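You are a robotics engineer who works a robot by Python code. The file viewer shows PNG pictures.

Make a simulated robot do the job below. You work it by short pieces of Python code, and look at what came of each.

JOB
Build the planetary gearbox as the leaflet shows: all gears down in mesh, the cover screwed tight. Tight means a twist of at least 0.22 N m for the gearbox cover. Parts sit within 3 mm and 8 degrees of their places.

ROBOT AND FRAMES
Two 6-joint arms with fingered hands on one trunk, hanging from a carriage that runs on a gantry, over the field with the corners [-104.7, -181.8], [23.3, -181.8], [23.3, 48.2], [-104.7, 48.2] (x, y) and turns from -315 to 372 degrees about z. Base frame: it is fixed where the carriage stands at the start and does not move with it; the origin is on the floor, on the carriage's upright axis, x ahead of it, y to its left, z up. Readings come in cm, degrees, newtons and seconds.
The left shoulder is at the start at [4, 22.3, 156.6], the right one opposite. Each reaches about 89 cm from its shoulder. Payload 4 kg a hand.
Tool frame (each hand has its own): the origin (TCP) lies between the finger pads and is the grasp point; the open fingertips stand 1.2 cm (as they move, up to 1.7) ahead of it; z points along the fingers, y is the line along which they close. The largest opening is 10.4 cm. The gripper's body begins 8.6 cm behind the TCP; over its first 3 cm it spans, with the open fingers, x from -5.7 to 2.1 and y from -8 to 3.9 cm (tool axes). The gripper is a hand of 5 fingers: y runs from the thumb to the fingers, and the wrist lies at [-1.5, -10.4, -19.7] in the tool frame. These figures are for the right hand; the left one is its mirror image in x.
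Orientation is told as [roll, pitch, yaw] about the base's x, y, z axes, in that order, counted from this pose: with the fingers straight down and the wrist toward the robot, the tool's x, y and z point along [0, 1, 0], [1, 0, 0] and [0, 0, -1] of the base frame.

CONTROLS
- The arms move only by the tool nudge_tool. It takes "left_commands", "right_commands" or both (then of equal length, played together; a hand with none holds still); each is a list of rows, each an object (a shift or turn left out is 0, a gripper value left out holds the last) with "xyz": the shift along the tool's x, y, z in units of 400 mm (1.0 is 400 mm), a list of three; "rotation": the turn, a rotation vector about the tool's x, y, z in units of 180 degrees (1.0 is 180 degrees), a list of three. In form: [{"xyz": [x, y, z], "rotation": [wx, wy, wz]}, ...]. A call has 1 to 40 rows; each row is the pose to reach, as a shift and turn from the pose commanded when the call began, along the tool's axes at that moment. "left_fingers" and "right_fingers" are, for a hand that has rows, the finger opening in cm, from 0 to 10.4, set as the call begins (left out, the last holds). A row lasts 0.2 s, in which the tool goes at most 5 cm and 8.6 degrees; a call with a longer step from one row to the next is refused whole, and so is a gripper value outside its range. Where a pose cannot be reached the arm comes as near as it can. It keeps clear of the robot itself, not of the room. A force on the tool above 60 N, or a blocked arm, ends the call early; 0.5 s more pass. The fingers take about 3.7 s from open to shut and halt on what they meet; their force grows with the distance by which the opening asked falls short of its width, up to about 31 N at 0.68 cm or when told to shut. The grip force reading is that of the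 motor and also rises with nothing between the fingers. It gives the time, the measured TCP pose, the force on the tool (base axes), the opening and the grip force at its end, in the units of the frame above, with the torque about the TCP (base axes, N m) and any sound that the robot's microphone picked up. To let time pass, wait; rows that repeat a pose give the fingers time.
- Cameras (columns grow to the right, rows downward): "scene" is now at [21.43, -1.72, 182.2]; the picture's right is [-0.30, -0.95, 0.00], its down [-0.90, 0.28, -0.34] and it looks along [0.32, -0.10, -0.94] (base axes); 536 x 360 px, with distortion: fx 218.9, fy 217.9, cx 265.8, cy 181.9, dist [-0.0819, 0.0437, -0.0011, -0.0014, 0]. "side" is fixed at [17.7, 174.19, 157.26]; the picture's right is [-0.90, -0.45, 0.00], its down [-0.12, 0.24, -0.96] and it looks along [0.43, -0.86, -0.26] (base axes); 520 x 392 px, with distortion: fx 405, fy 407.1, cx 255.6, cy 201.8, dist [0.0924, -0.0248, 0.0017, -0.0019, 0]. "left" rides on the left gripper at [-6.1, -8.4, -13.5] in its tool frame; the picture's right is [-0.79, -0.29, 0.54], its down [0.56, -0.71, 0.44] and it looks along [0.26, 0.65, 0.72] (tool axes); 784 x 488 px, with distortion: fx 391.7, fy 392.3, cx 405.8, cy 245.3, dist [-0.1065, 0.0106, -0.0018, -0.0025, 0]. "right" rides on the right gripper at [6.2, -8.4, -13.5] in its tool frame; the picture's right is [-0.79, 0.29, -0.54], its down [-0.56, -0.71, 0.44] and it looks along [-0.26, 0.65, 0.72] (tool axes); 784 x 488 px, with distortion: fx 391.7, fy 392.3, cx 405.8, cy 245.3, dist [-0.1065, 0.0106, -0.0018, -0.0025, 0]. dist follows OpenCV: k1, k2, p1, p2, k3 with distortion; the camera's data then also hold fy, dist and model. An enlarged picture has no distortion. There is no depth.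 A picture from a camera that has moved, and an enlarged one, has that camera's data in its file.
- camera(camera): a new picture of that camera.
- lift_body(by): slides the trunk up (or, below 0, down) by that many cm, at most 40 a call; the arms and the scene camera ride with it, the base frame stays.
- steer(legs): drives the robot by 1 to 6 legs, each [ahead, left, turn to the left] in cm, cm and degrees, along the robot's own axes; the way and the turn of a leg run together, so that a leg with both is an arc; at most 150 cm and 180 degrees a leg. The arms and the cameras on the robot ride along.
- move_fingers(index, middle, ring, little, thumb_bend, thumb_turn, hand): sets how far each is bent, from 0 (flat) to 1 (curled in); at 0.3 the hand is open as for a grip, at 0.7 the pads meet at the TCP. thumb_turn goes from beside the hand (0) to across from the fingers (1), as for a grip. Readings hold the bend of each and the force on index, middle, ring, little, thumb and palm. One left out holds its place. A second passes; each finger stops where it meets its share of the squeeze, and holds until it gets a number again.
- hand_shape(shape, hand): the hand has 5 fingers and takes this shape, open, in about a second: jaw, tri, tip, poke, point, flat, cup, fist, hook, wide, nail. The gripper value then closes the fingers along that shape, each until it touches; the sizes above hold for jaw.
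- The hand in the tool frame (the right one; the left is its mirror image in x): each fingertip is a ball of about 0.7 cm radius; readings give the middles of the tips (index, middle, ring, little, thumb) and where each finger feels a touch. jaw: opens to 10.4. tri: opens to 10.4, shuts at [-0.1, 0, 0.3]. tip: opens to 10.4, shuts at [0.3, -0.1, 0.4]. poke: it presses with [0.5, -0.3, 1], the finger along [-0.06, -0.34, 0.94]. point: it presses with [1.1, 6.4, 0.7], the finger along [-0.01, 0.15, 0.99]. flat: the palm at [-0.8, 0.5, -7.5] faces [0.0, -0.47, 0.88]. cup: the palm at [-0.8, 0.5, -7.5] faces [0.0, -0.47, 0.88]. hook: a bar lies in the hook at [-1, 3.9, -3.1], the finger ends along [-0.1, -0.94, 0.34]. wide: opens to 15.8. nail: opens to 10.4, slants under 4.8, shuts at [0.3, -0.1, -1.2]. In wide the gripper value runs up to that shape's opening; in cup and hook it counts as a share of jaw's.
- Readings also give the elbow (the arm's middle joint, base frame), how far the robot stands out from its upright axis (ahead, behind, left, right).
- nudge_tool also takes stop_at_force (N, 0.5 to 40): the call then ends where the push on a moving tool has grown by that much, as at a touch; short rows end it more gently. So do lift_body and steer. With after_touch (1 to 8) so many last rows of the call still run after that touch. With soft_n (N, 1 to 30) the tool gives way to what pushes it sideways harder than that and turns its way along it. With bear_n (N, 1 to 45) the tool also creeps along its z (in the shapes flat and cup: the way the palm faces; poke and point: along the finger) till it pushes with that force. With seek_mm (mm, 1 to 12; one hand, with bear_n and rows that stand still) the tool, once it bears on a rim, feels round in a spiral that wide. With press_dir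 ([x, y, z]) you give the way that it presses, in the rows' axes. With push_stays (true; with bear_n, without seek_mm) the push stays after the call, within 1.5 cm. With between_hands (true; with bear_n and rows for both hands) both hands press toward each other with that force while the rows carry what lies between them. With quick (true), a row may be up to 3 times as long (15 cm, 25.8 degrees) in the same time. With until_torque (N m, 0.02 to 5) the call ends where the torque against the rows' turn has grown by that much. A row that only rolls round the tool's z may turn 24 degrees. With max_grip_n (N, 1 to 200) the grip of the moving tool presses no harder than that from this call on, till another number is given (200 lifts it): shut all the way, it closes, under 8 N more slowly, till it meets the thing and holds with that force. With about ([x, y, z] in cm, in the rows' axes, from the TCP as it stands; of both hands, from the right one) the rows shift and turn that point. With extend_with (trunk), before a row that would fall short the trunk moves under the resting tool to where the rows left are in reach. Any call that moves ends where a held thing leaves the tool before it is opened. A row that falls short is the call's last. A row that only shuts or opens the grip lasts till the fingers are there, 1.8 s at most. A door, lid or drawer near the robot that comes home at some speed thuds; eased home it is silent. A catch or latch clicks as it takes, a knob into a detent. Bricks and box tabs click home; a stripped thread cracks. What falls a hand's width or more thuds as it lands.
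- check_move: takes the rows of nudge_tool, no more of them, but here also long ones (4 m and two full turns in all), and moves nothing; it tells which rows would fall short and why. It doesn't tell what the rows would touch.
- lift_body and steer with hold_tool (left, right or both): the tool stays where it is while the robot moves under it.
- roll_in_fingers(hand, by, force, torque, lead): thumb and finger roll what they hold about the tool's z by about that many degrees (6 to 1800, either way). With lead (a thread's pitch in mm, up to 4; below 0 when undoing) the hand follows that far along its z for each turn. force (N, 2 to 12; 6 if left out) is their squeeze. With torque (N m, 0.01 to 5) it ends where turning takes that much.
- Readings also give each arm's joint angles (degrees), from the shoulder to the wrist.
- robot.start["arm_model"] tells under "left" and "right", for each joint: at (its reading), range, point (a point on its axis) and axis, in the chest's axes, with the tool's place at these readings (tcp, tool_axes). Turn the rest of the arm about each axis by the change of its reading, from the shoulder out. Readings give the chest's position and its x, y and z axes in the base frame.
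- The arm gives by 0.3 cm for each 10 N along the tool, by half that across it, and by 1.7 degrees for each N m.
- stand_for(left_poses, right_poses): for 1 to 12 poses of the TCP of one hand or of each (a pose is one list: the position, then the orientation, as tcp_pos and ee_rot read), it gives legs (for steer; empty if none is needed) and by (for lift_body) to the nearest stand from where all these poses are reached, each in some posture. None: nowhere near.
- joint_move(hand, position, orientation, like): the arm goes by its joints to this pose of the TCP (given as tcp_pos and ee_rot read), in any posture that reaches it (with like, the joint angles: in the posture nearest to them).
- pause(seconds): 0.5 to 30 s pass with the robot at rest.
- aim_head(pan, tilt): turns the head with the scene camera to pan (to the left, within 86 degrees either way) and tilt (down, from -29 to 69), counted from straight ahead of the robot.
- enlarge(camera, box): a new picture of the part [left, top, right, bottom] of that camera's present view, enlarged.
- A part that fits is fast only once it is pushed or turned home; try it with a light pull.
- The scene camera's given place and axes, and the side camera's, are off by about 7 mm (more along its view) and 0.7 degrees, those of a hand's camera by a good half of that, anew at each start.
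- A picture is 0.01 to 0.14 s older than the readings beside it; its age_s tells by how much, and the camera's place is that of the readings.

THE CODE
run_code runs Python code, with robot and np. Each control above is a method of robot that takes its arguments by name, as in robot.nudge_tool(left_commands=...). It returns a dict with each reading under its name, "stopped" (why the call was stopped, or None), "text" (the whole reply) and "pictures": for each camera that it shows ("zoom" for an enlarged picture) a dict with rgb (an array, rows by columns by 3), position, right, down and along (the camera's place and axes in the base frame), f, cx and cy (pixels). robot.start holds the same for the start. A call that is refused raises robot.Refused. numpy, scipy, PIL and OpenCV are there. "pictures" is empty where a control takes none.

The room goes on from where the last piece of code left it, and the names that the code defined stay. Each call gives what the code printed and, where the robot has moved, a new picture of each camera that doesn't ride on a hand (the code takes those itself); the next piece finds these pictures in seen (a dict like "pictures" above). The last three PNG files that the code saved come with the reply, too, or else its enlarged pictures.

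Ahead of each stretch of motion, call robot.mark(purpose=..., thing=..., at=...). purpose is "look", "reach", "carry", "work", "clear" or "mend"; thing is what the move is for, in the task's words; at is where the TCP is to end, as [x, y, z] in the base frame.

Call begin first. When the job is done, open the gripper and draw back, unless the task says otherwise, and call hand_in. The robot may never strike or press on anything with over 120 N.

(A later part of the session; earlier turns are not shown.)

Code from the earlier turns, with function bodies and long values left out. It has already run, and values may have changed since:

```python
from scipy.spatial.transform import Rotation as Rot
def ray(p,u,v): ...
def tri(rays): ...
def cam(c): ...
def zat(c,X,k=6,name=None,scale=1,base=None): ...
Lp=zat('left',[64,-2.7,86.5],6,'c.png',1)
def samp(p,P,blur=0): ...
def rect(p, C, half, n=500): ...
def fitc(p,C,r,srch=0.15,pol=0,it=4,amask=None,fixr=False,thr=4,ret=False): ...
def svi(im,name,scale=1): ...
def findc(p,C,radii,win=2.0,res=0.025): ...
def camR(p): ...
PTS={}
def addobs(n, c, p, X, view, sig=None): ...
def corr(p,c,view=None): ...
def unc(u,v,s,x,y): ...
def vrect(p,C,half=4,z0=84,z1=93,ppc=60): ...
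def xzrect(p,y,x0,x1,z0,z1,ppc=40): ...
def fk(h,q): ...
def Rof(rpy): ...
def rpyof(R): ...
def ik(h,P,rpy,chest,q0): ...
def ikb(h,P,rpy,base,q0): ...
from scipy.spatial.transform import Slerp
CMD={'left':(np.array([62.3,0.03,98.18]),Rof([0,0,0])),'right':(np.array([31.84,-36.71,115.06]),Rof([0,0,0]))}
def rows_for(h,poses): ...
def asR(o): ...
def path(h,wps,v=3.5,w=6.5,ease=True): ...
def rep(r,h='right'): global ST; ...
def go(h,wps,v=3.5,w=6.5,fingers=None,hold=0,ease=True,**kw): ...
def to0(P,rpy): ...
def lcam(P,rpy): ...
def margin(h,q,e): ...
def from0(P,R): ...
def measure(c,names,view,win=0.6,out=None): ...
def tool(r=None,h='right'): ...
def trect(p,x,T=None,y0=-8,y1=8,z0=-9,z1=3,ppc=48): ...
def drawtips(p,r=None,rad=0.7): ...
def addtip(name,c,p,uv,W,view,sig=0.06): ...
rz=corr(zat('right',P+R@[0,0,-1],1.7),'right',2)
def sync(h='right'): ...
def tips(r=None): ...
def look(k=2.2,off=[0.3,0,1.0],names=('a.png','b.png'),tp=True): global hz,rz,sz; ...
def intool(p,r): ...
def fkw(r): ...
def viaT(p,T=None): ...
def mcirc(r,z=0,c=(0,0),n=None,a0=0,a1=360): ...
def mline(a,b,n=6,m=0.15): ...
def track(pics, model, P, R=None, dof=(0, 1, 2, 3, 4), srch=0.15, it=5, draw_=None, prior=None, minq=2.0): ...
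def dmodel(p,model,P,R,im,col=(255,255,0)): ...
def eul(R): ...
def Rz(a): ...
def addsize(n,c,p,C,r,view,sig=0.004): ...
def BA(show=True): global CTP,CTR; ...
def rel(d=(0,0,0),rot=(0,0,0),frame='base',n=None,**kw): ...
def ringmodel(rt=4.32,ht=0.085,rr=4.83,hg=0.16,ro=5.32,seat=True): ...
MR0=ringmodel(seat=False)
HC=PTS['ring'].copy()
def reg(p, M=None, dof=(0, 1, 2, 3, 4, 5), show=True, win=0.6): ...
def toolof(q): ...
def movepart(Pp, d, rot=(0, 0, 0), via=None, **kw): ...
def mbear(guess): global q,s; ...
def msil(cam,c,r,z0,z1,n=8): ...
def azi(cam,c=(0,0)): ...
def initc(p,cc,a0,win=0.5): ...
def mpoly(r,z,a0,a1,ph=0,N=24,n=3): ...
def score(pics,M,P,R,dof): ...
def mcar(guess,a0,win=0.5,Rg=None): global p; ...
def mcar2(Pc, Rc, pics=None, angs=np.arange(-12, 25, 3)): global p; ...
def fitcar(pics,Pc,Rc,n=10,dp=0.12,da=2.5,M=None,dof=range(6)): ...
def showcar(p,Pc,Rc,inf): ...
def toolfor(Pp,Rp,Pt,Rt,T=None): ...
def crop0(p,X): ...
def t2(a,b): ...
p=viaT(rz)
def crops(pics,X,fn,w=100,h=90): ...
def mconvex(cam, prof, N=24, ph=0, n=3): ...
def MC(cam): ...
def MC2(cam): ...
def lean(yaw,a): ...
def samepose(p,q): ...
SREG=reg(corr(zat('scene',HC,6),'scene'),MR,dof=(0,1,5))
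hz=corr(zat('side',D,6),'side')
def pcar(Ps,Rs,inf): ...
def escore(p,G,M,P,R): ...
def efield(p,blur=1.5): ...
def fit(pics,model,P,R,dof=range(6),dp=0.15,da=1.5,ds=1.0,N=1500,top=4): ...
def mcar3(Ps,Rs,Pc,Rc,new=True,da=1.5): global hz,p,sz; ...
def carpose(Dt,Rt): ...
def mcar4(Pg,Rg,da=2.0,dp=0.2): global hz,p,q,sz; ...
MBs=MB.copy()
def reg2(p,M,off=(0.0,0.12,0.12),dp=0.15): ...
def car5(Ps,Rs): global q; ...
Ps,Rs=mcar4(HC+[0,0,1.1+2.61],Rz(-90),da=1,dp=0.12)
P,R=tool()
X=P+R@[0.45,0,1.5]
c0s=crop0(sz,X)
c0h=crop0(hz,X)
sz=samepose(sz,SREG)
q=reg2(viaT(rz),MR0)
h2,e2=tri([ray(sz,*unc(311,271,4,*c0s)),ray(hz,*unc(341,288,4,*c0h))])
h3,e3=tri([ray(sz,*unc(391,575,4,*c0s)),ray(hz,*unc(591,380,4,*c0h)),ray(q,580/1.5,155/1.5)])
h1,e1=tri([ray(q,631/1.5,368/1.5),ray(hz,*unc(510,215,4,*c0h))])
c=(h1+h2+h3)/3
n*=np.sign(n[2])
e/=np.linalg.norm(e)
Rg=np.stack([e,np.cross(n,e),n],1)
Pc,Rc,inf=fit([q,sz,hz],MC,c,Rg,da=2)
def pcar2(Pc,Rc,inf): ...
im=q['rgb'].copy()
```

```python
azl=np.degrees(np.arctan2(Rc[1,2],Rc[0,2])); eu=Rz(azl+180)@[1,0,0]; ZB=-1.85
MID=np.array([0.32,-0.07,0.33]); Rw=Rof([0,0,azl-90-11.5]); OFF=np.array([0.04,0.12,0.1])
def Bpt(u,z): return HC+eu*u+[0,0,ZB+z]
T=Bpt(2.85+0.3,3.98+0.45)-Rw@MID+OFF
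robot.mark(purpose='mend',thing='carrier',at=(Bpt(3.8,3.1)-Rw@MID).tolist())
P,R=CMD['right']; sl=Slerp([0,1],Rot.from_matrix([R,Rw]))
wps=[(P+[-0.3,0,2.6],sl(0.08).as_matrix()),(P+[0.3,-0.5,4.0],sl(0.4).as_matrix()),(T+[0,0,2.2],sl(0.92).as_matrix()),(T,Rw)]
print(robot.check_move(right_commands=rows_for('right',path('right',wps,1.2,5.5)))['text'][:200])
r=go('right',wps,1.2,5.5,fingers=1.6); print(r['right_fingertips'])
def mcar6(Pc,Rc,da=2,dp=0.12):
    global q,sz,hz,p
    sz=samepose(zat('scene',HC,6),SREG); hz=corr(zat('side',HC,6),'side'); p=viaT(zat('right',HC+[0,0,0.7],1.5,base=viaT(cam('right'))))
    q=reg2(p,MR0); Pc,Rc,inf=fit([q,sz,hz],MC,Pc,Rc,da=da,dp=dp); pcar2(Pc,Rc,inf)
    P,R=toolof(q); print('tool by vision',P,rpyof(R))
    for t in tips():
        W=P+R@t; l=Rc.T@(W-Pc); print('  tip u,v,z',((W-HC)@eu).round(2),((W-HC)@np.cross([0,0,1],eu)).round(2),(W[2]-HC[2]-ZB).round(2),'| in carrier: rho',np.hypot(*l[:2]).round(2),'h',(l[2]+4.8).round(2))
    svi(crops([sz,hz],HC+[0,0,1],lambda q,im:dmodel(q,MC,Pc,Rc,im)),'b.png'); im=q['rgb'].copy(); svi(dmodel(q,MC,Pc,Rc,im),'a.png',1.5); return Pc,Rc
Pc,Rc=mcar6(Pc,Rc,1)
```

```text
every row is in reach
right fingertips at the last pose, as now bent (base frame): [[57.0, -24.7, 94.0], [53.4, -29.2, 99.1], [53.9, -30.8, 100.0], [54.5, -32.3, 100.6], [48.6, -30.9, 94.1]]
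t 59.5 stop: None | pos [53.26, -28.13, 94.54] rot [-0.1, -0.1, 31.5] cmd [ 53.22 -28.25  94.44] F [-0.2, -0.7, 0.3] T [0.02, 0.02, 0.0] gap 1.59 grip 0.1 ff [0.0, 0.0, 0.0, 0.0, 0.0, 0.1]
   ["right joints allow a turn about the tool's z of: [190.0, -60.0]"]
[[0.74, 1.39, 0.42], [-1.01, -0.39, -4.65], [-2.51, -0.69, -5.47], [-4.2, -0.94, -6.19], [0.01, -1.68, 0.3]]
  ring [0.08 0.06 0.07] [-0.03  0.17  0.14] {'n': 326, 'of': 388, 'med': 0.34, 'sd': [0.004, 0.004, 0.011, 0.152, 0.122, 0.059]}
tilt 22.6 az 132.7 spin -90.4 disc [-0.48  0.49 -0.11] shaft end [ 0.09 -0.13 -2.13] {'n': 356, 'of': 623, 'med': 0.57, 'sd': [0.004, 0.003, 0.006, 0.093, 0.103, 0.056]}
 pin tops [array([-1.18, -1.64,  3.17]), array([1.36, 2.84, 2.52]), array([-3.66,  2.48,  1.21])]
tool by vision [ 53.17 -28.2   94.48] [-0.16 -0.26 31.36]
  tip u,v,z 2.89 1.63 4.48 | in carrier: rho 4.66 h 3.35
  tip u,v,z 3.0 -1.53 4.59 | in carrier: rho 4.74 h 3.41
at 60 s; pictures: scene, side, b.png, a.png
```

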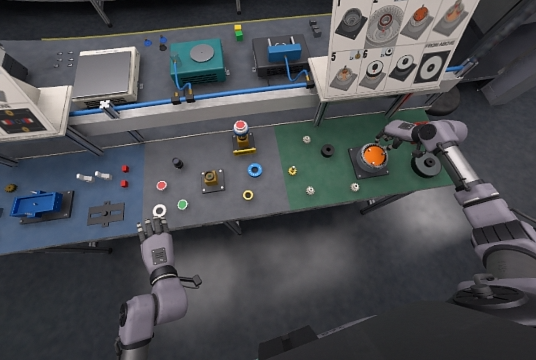

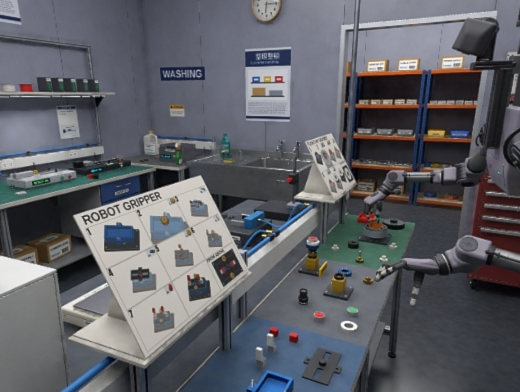

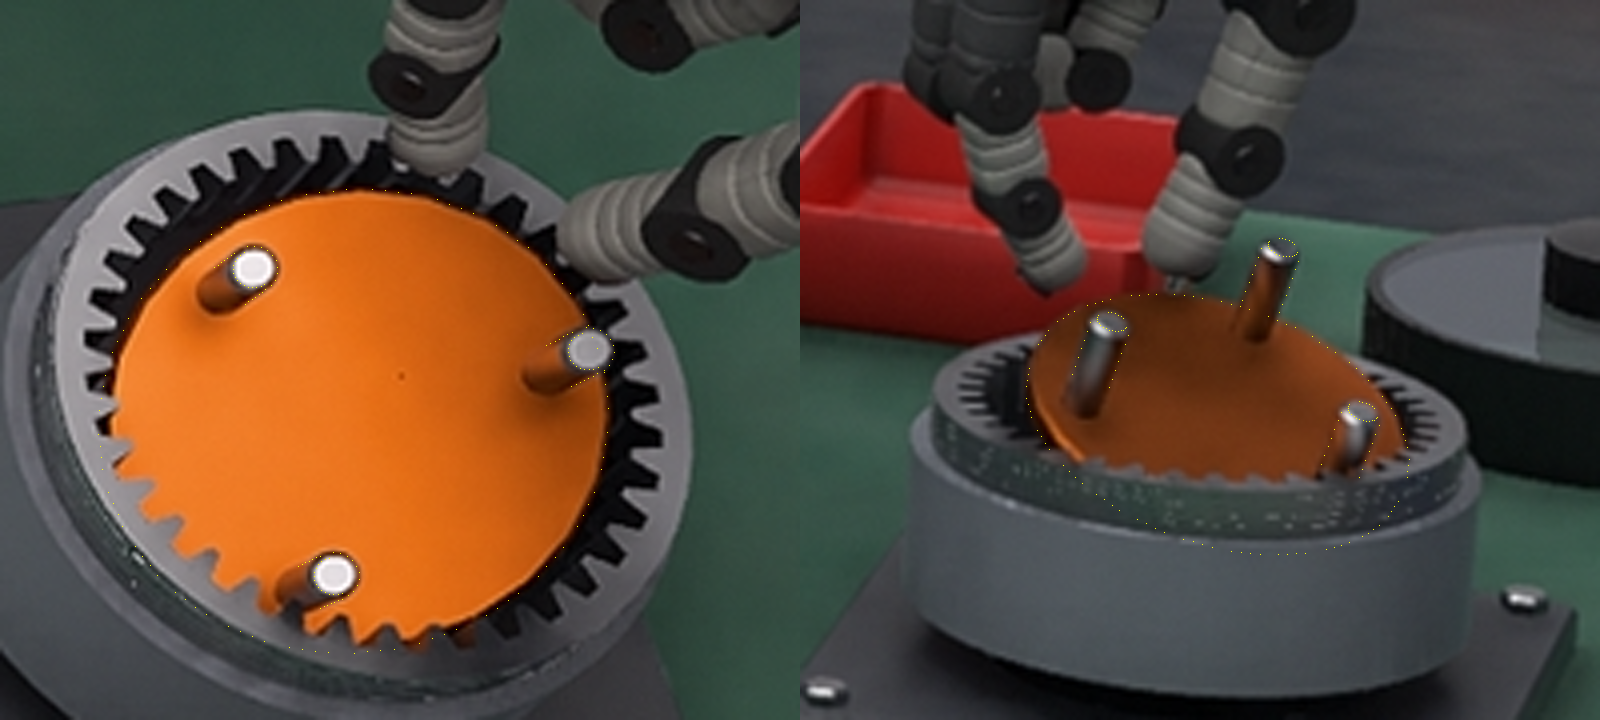

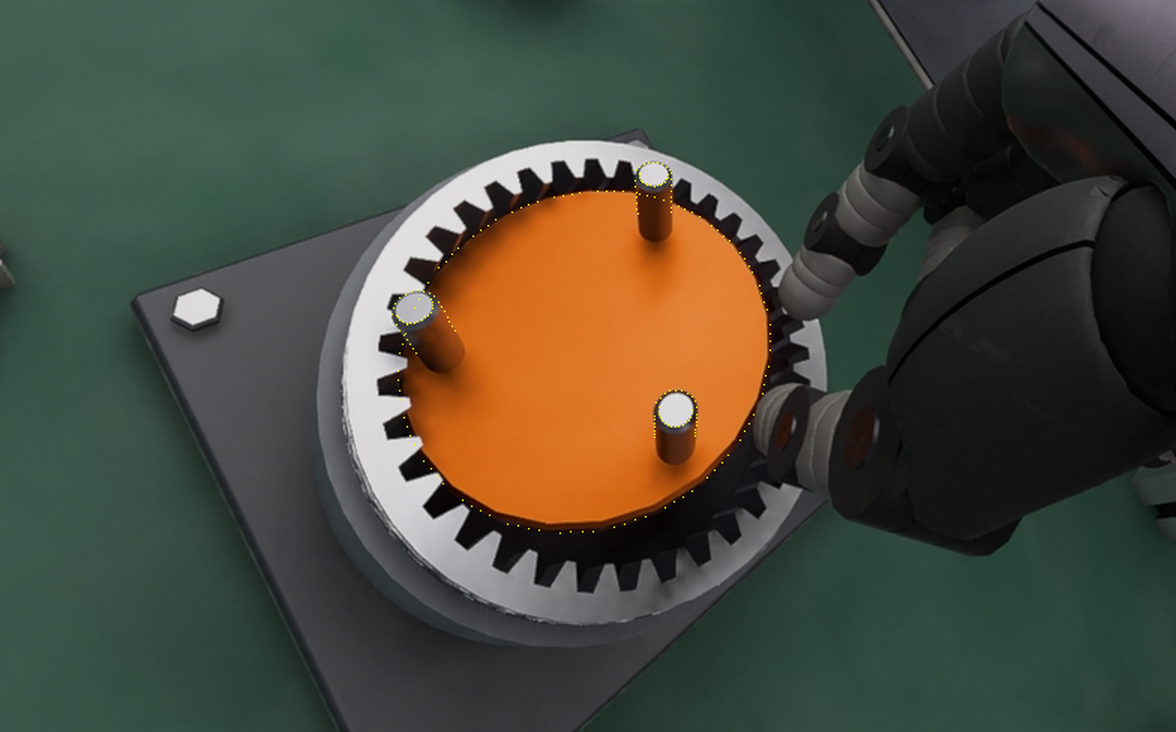

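```python
P0w,R0w=CMD['right']; U0=np.array([2.95,4.53]); ev=np.cross([0,0,1],eu)
def uz(u,z,v=-0.04): return (P0w+eu*(u-U0[0])+ev*v+[0,0,z-U0[1]],None)
r=go('right',[uz(2.85,4.0),uz(3.08,3.57),uz(3.38,3.33)],v=0.16,hold=1,ease=False); print(r.get('right_touch'),r.get('right_mean force'))
def tilted(th,Rc,S):
    a=np.cross(Rc[:,2],[0,0,1]); a/=np.linalg.norm(a); Rn=Rot.from_rotvec(a*(np.arccos(Rc[2,2])-np.radians(th))).as_matrix()@Rc; return S+Rn@[0,0,4.8],Rn
Pc,Rc=mcar6(*tilted(11,Rc,Bpt(0.03,-0.15)),3,0.2)
```

```text
t 61.8 stop: None | pos [53.4, -28.54, 93.25] rot [-0.1, -0.1, 31.6] cmd [ 53.48 -28.6   93.24] F [0.5, -0.5, 0.2] T [0.02, 0.02, 0.03] gap 1.68 grip 0.0 ff [0.0, 0.0, 0.0, 0.0, 0.3, 0.0]
   ["right joints allow a turn about the tool's z of: [180.0, -50.0]"]
[None, None, None, None, [0.76, -1.49, 0.53]] None
  ring [-0.03  0.06  0.09] [0.02 0.15 0.2 ] {'n': 326, 'of': 386, 'med': 0.33, 'sd': [0.003, 0.003, 0.008, 0.101, 0.099, 0.043]}
tilt 19.4 az 133.6 spin -89.8 disc [-0.43  0.43 -0.11] shaft end [ 0.07 -0.09 -2.18] {'n': 366, 'of': 627, 'med': 0.51, 'sd': [0.003, 0.003, 0.005, 0.08, 0.082, 0.051]}
 pin tops [array([-1.02, -1.84,  3.09]), array([1.49, 2.67, 2.55]), array([-3.56,  2.36,  1.4 ])]
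tool by vision [ 53.42 -28.61  93.17] [-0.2  -0.22 31.4 ]
  tip u,v,z 3.37 1.53 3.17 | in carrier: rho 4.51 h 2.21
  tip u,v,z 3.47 -1.62 3.28 | in carrier: rho 4.65 h 2.29
at 62 s; pictures: scene, side, b.png, a.png
```

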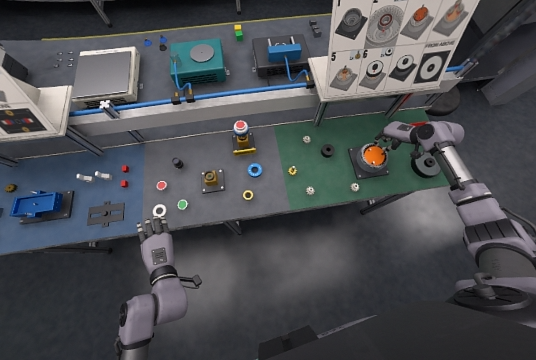

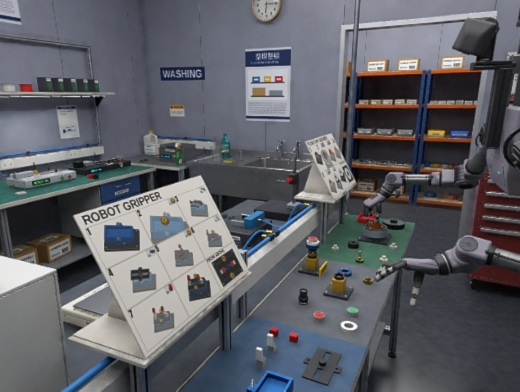

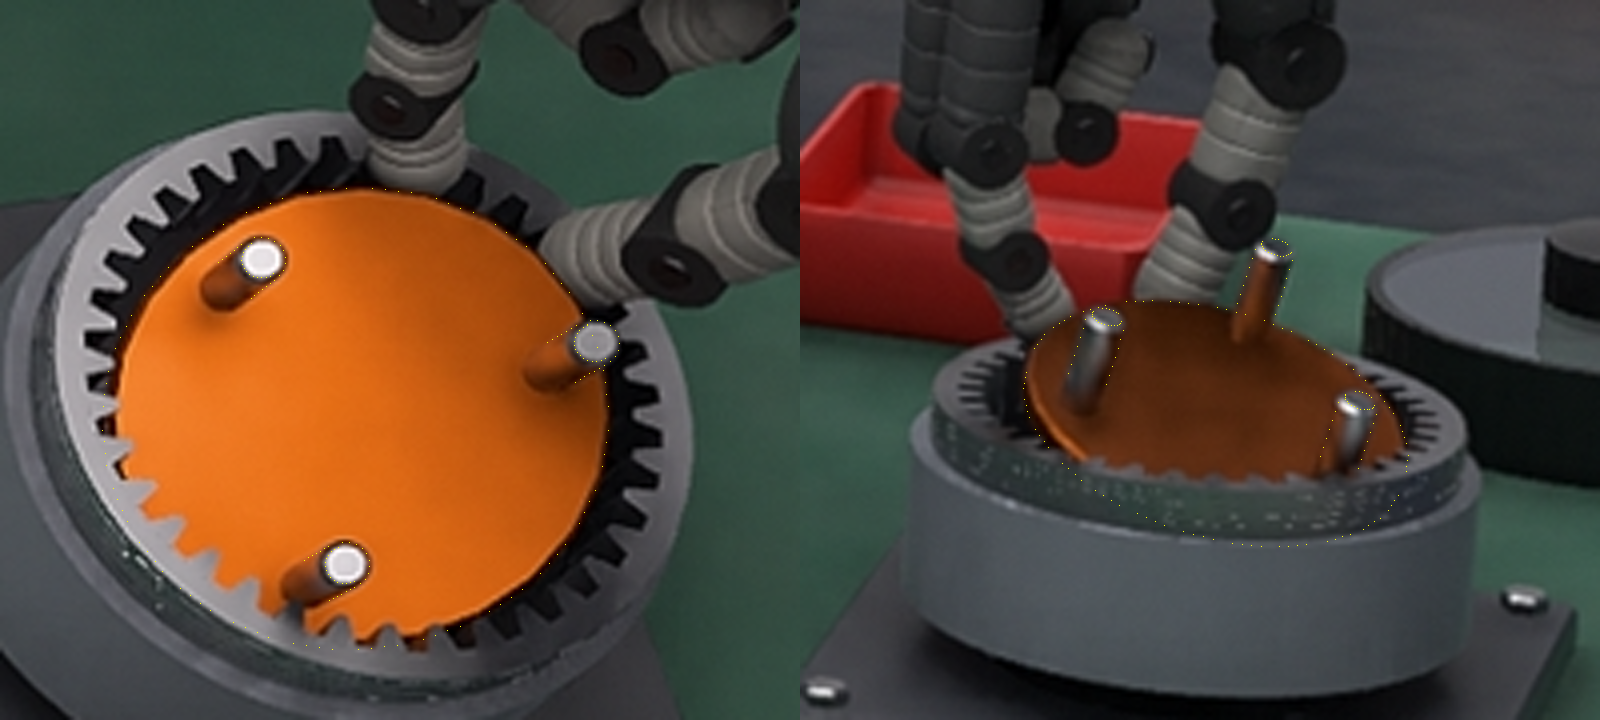

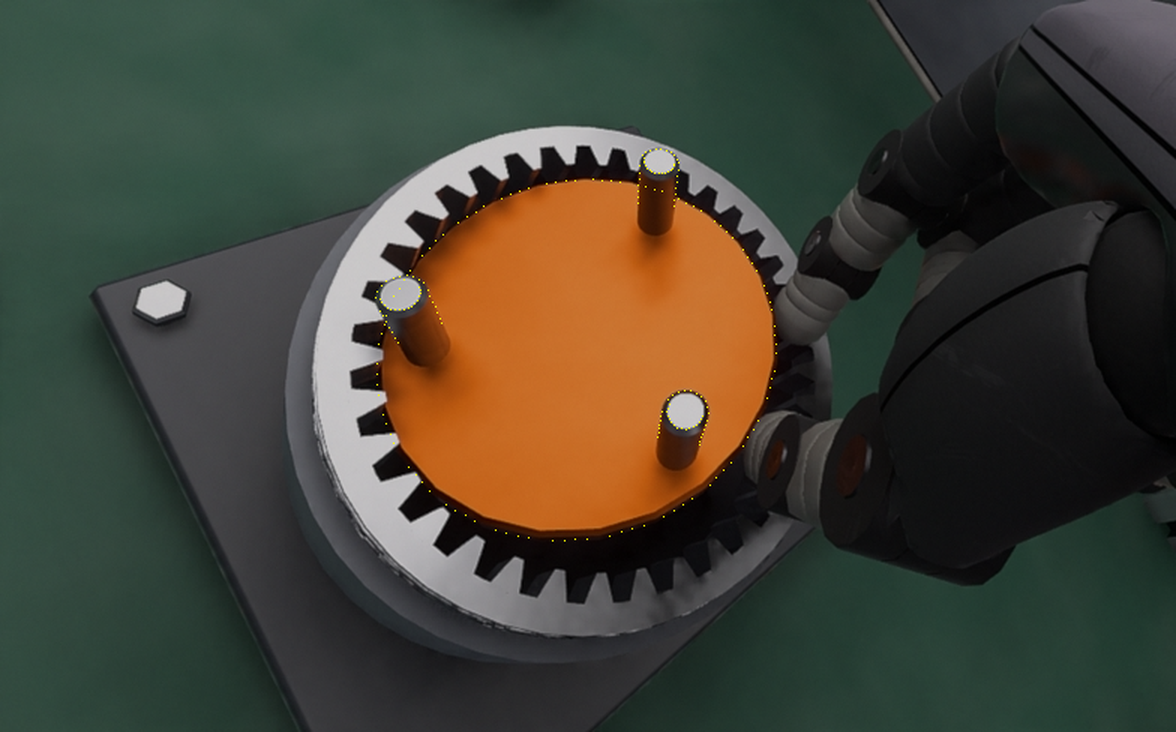

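```python
P0w,R0w=CMD['right']; U0=np.array([3.42,3.22]); M0=P0w+R0w@MID
def uz(u,z,a=18,v=0.1):
    Rn=Rot.from_rotvec(ev*np.radians(a)).as_matrix()@R0w; return (M0+eu*(u-U0[0])+ev*v+[0,0,z-U0[1]]-Rn@MID,Rn)
print(uz(2,4)[1]@[0,0,-1],eu)
wps=[uz(3.35,4.1,4),uz(2.7,4.6,11),uz(2.0,4.25,18)]
c=robot.check_move(right_commands=rows_for('right',path('right',wps+[uz(2.9,3.0)],0.5,4)))['text']; print(c[:150])
if 'every row' in c:
    r=go('right',wps,0.5,4,fingers=0.4)
    Pc,Rc=mcar6(Pc,Rc,1.5)
```

```text
[ 0.21 -0.23  0.95] [ 0.68 -0.73  0.  ]
every row is in reach
right fingertips at the last pose, as now bent (base frame): [[54.0, -26.7, 92.6], [54.3, -30.2, 97.1], [55.0, -31.9, 97.4], [55
t 63.4 stop: None | pos [52.6, -27.37, 94.22] rot [17.7, 3.4, 31.8] cmd [ 52.65 -27.55  94.15] F [-0.5, 0.3, 0.7] T [0.0, 0.0, 0.03] gap 0.62 grip 0.0 ff [0.0, 0.0, 0.1, 0.0, 0.1, 0.0]
   ["right joints allow a turn about the tool's z of: [160.0, -20.0]"]
  ring [-0.02  0.08  0.12] [0.14 0.31 0.13] {'n': 283, 'of': 368, 'med': 0.37, 'sd': [0.003, 0.005, 0.014, 0.165, 0.162, 0.047]}
tilt 19.5 az 133.9 spin -89.8 disc [-0.43  0.43 -0.12] shaft end [ 0.08 -0.1  -2.18] {'n': 366, 'of': 626, 'med': 0.54, 'sd': [0.003, 0.003, 0.007, 0.076, 0.099, 0.057]}
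 pin tops [array([-1.02, -1.85,  3.08]), array([1.49, 2.67, 2.55]), array([-3.56,  2.36,  1.39])]
tool by vision [ 52.6  -27.45  94.11] [17.42  3.21 31.65]
  tip u,v,z 1.88 0.95 4.48 | in carrier: rho 3.41 h 3.95
  tip u,v,z 2.26 -0.39 4.44 | in carrier: rho 3.62 h 3.79
at 63 s; pictures: scene, side, b.png, a.png
```

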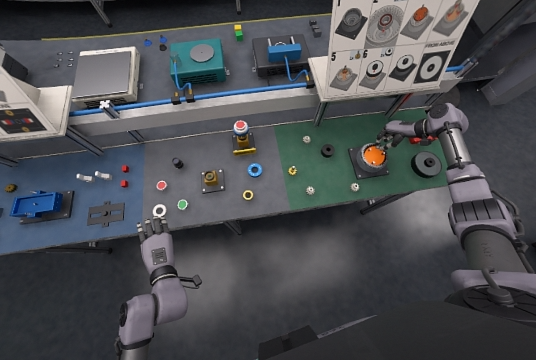

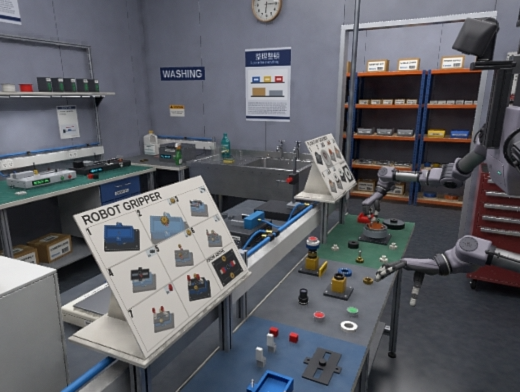

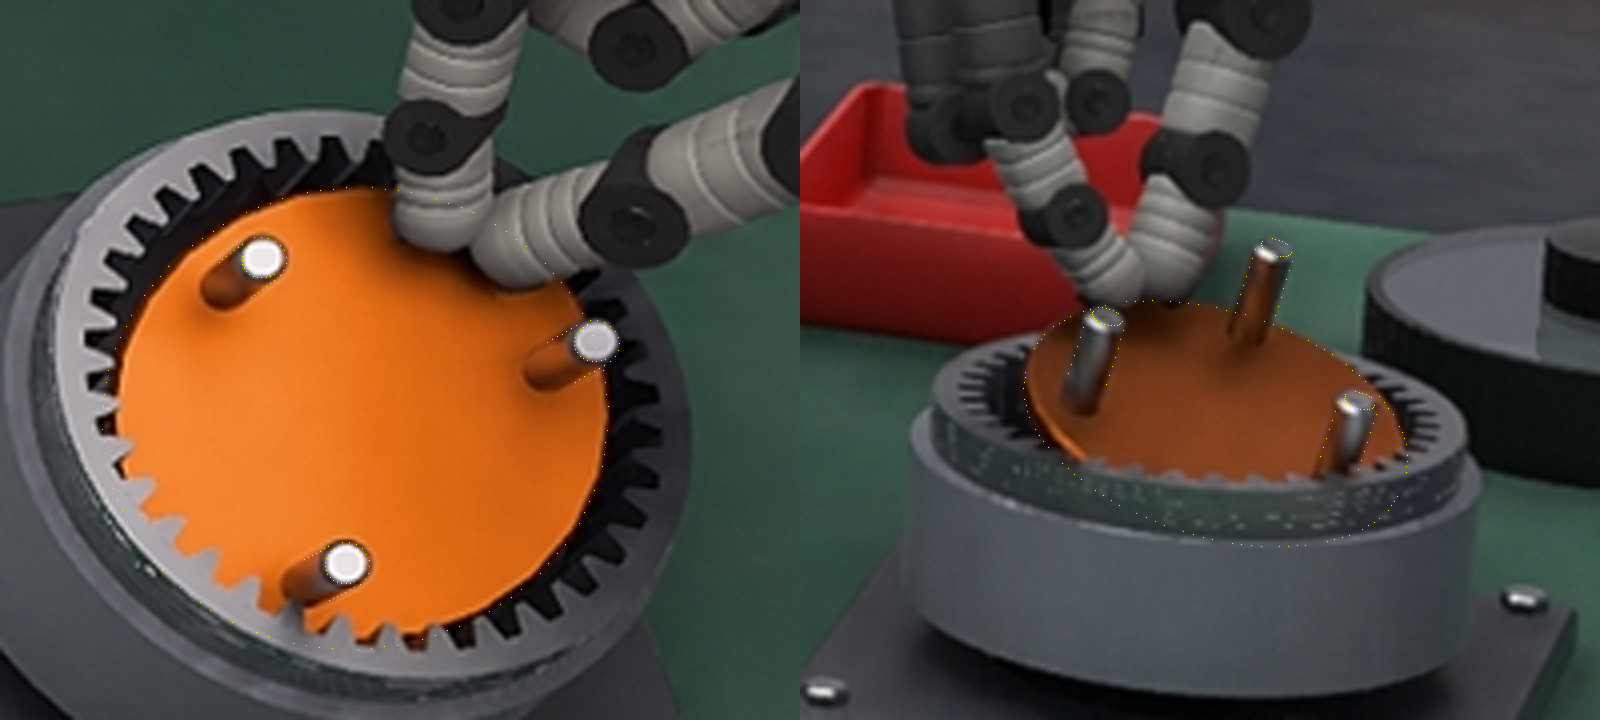

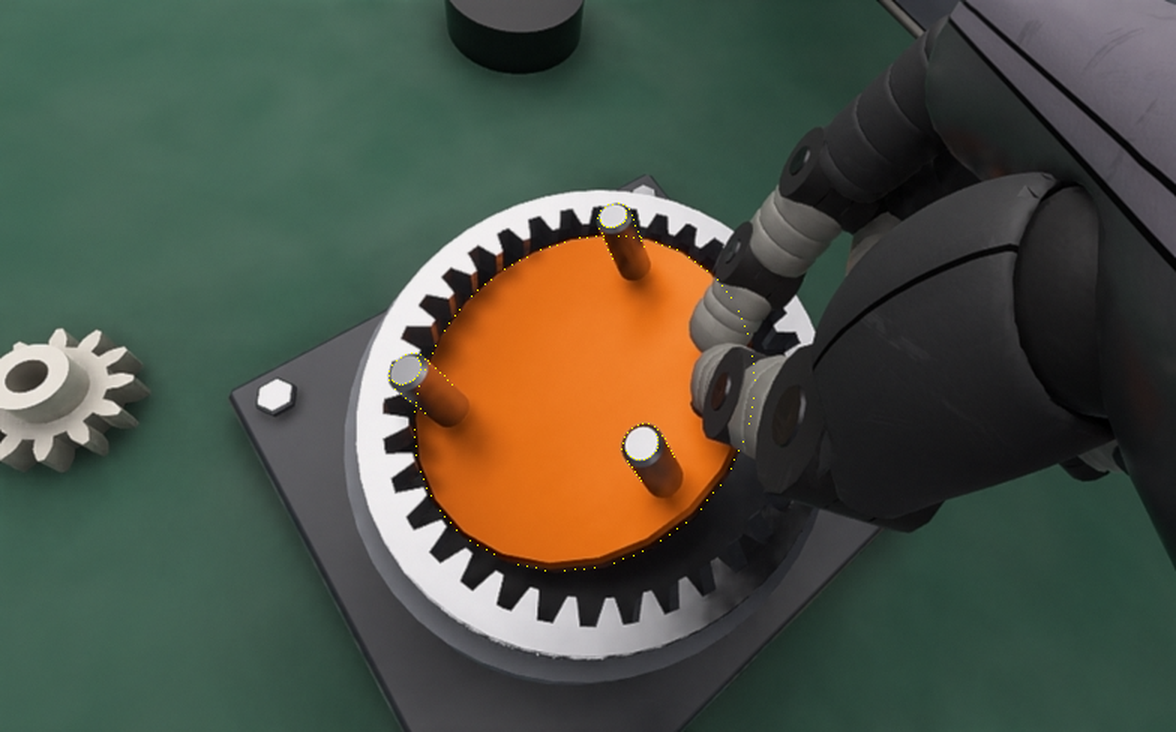

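```python
P0w,R0w=CMD['right']; U0=np.array([2.07,4.46]); M0=P0w+R0w@MID
r=go('right',[uz(1.95,3.9,0,-0.05),uz(2.3,3.53,0,-0.05),uz(2.62,3.22,0,-0.05)],v=0.14,hold=1,ease=False,stop_at_force=10); print(r.get('right_touch'),r.get('right_mean force'))
look(1.5,[2,0,1.5],tp=False)
```

```text
t 66.0 stop: None | pos [52.89, -27.89, 92.91] rot [17.6, 3.4, 31.8] cmd [ 52.98 -27.99  92.91] F [-0.1, 0.9, -0.2] T [0.02, -0.01, -0.03] gap 0.41 grip 0.1 ff [0.0, 0.1, 0.1, 0.1, 0.0, 0.0]
   ["right joints allow a turn about the tool's z of: [150.0, -10.0]"]
None None
at 66 s; pictures: scene, side, a.png, b.png
```

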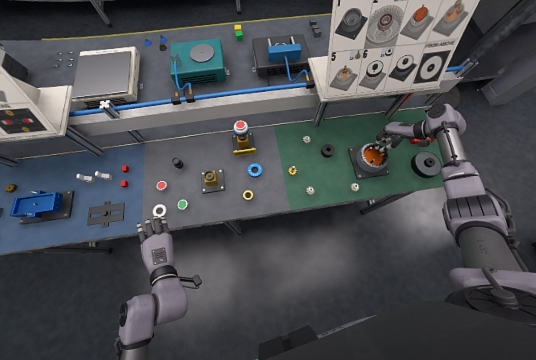

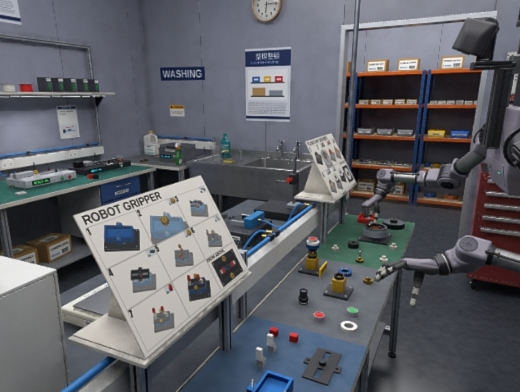

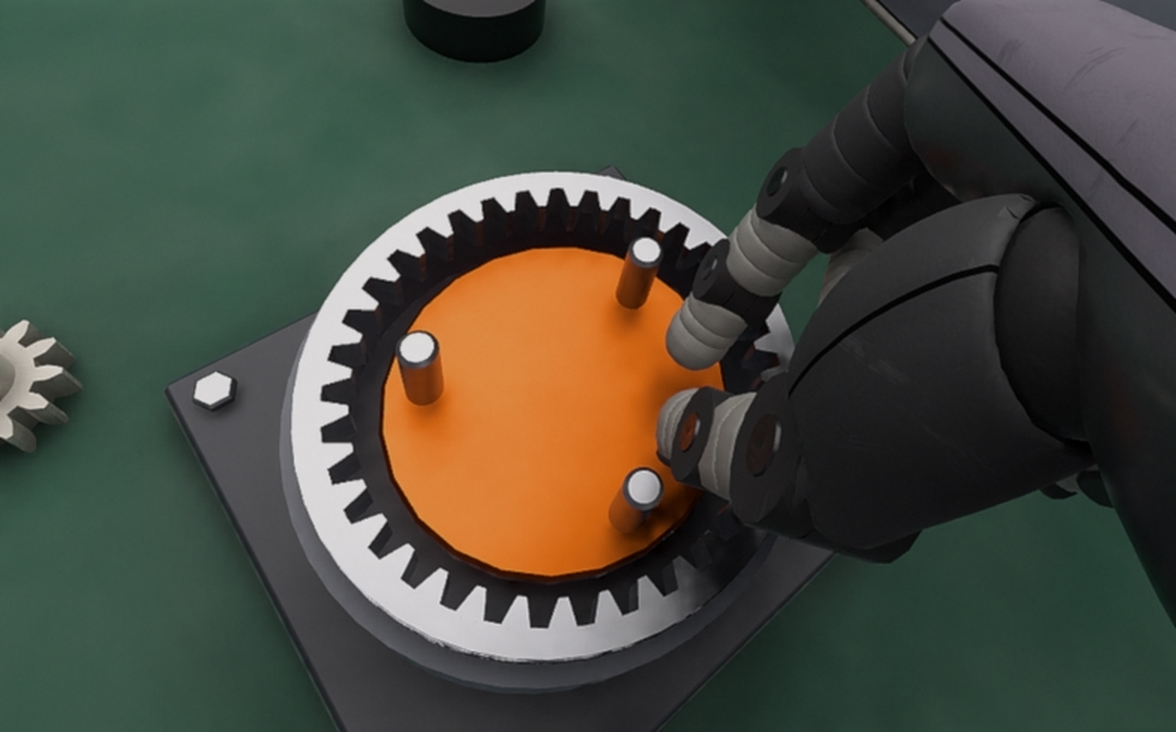

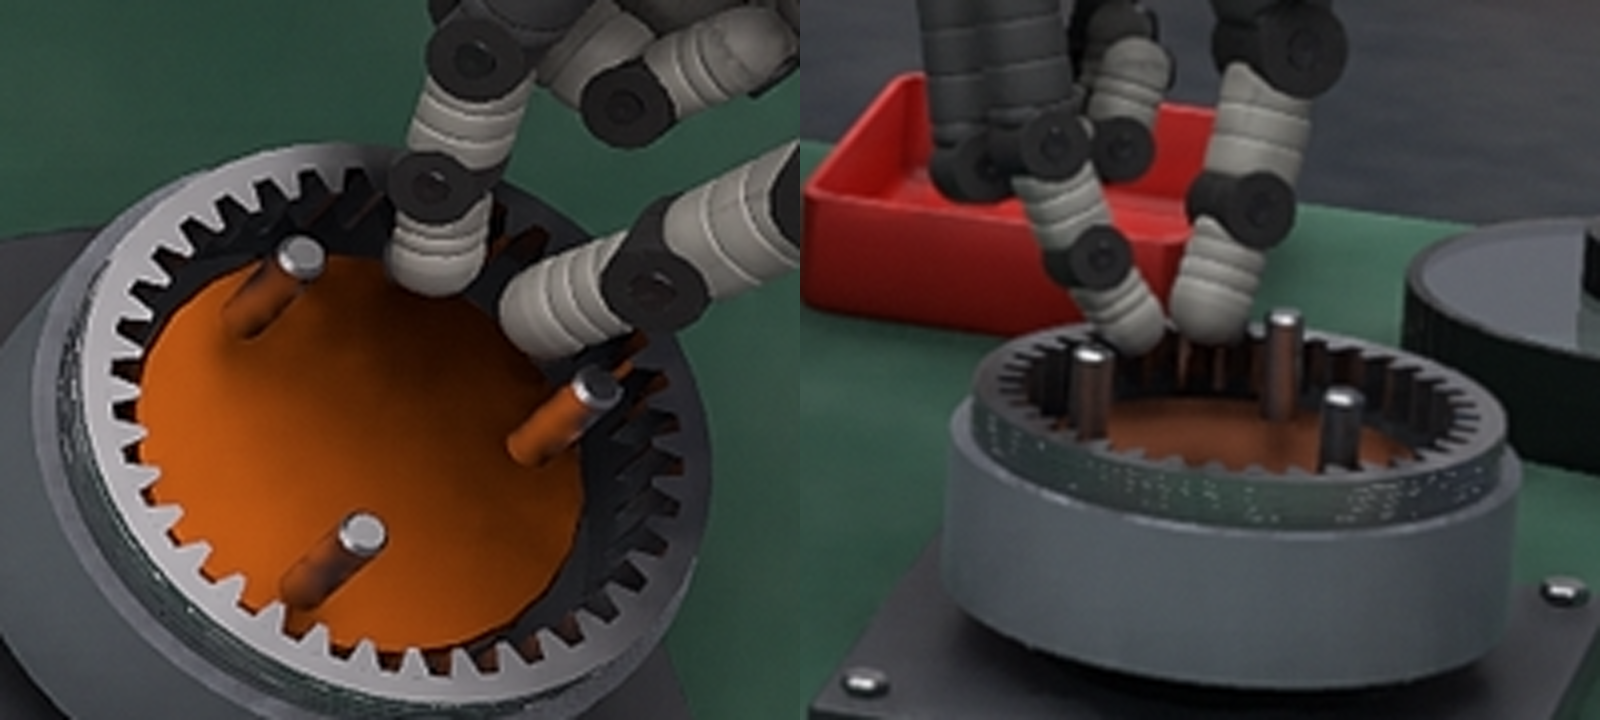

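```python
Pc,Rc=mcar6(HC+[0,0,1.05],Rz(-90),1.5)
```

```text
ring [0.02 0.13 0.09] [-0.1   0.24  0.14] {'n': 307, 'of': 372, 'med': 0.35, 'sd': [0.003, 0.004, 0.011, 0.152, 0.132, 0.037]}
tilt 0.5 az 178.6 spin -97.1 disc [ 0.01  0.04 -1.56] shaft end [ 0.04  0.04 -3.75] {'n': 333, 'of': 620, 'med': 0.61, 'sd': [0.004, 0.004, 0.007, 0.081, 0.112, 0.072]}
 pin tops [array([-0.38, -2.94,  1.04]), array([2.75, 1.21, 1.07]), array([-2.4 ,  1.85,  1.02])]
tool by vision [ 52.86 -28.03  92.83] [17.56  3.14 31.66]
  tip u,v,z 2.43 0.96 3.03 | in carrier: rho 2.64 h 4.92
  tip u,v,z 2.76 -0.91 2.95 | in carrier: rho 2.94 h 4.85
at 66 s; pictures: b.png, a.png
```

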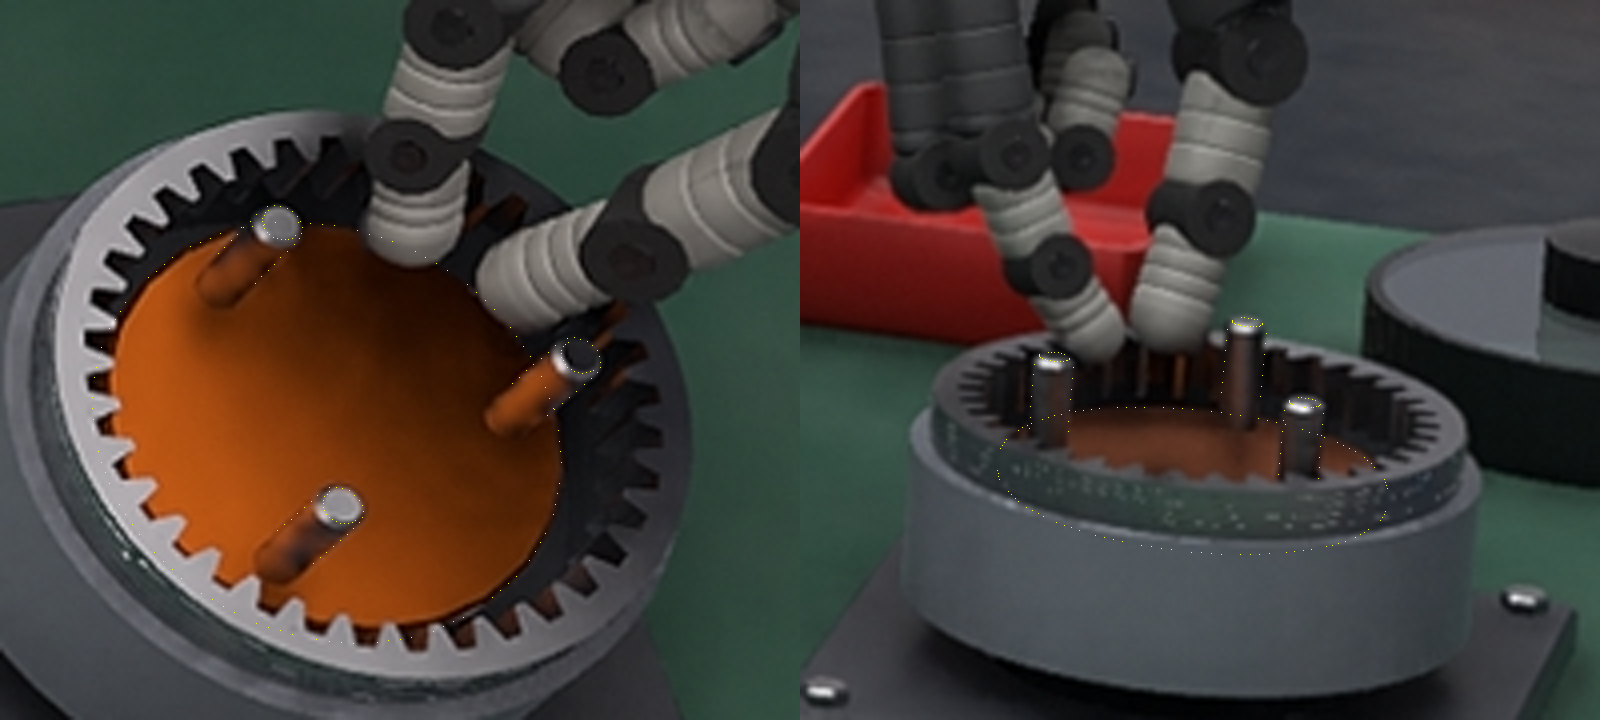

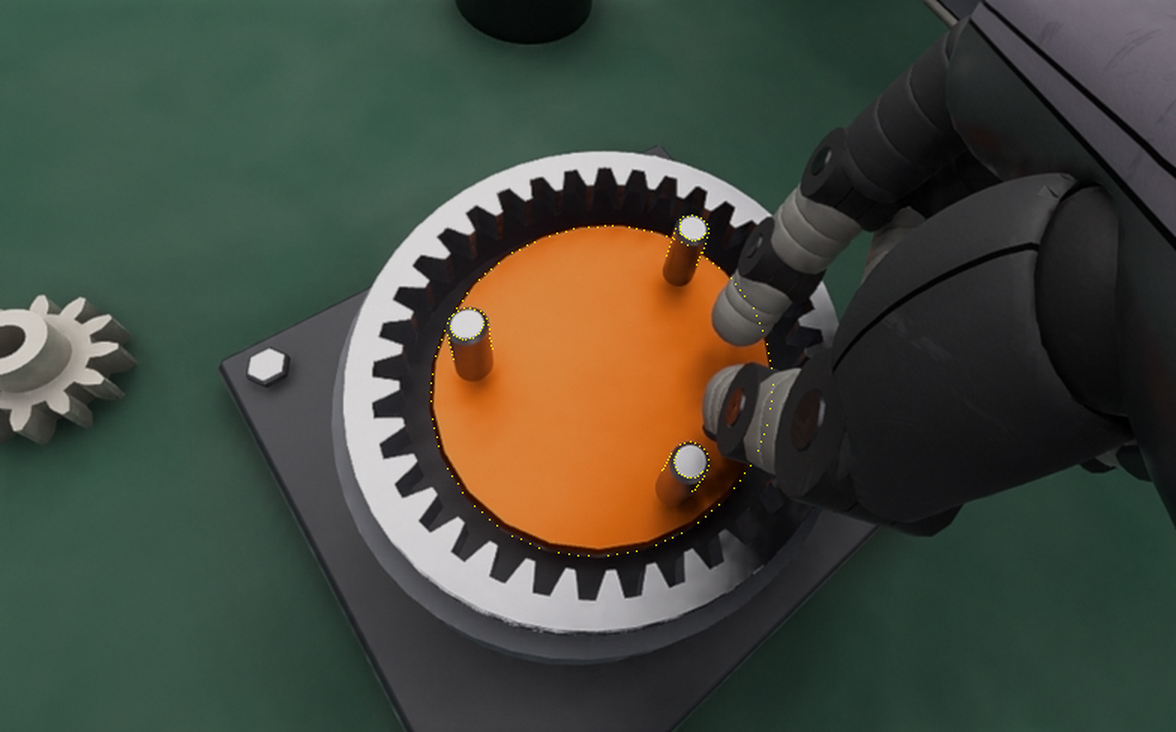

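```python
P0w,R0w=CMD['right']; U0=np.array([2.6,2.99]); M0=P0w+R0w@MID
wps=[uz(0.9,3.1,-10,-0.4),uz(-0.3,2.6,-18,-0.45),uz(-0.3,1.7,-18,-0.45)]
robot.mark(purpose='work',thing='carrier',at=uz(-0.3,1.2,-18,-0.45)[0].tolist())
ps=path('right',wps,0.8,5); ps+=[uz(-0.3,z,-18,-0.45) for z in (1.5,1.3,1.1,0.95,0.95)]
r=robot.nudge_tool(right_commands=rows_for('right',ps),stop_at_force=14); CMD['right']=ps[-1]; rep(r)
if r['stopped']: sync()
YP=25; GP=np.array([0.36,-0.13,0.03])
T=PTS['pn']+OFF-Rof([0,0,YP])@GP
robot.mark(purpose='reach',thing='planet gear',at=T.tolist())
P,R=CMD['right']
go('right',[(P+[0,0,3.6],R)],v=1.5,ease=False)
r=go('right',[(P+[-3,2.7,4.6],[0,0,30]),(T*[1,1,0]+[1.0,-0.9,93.6],[0,0,YP]),(T+[0,0,2.4],[0,0,YP])],v=2.2,fingers=2.8); print(r['right_fingertips'],r['right_joint angles'])
look(2.6,[0.4,0,3],tp=False)
p=viaT(rz); C=findc(p,PTS['pn']+OFF,[0.41,0.8],0.6); print(fitc(p,C,0.41,0.08,1),fitc(p,C,0.8,0.08,0))
l=corr(Lp,'left',0); C2=fitc(l,findc(l,PTS['pf'],[0.41,0.8],0.6),0.41,0.08,1)[0]
svi(np.hstack([rect(p,C-[0,0,1.2],2,700),rect(l,C2-[0,0,1.2],2,700)]),'c.png')
```

```text
t 69.3 stop: stopped in row 12 (right hand): the force on the tool changed by as much as was asked; the commanded pose now lies on the row's line, as far along as the tool got | pos [50.71, -25.96, 91.66] rot [-0.2, 0.2, 31.1] cmd [ 50.62 -26.11  90.99] F [-1.2, -0.1, 1.3] T [-0.02, 0.01, -0.02] gap 0.42 grip 0.1 ff [0.1, 0.1, 0.0, 0.0, 0.9, 0.0]
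   ["right joints allow a turn about the tool's z of: [210.0, -80.0]", "stopped in row 12 (right hand): the force on the tool changed by as much as was asked; the commanded pose now lies on the row's line, as far along as the tool got"]
t 70.3 stop: None | pos [50.61, -25.87, 95.23] rot [-0.2, 0.1, 31.1] cmd [ 50.71 -25.96  95.26] F [-0.5, 0.9, 0.4] T [0.0, -0.02, -0.01] gap 0.42 grip 0.1 ff [0.1, 0.0, 0.0, 0.0, 0.0, 0.0]
   ["right joints allow a turn about the tool's z of: [160.0, -90.0]"]
t 72.6 stop: None | pos [40.96, -16.77, 89.61] rot [-0.2, -0.3, 25.3] cmd [ 40.96 -16.8   89.71] F [0.1, -0.3, 1.0] T [-0.02, 0.01, 0.0] gap 2.77 grip 0.0 ff [0.0, 0.1, 0.0, 0.0, 0.0, 0.0]
   ["right joints allow a turn about the tool's z of: [140.0, -100.0]"]
[[0.72, 1.94, 0.43], [-1.01, -0.41, -4.75], [-2.6, -0.7, -5.56], [-4.12, -0.96, -6.24], [-0.05, -2.26, 0.31]] [-29.4, 46.6, 0.0, 112.1, 40.3, -39.5, 0.2]
(array([ 40.76, -16.69,  87.28]), np.float64(0.4161021518699268), (0.002, 180)) (array([ 40.76, -16.69,  87.28]), np.float64(0.8117496916955523), (0.0026, 119))
at 73 s; pictures: scene, side, a.png, b.png, c.png
```

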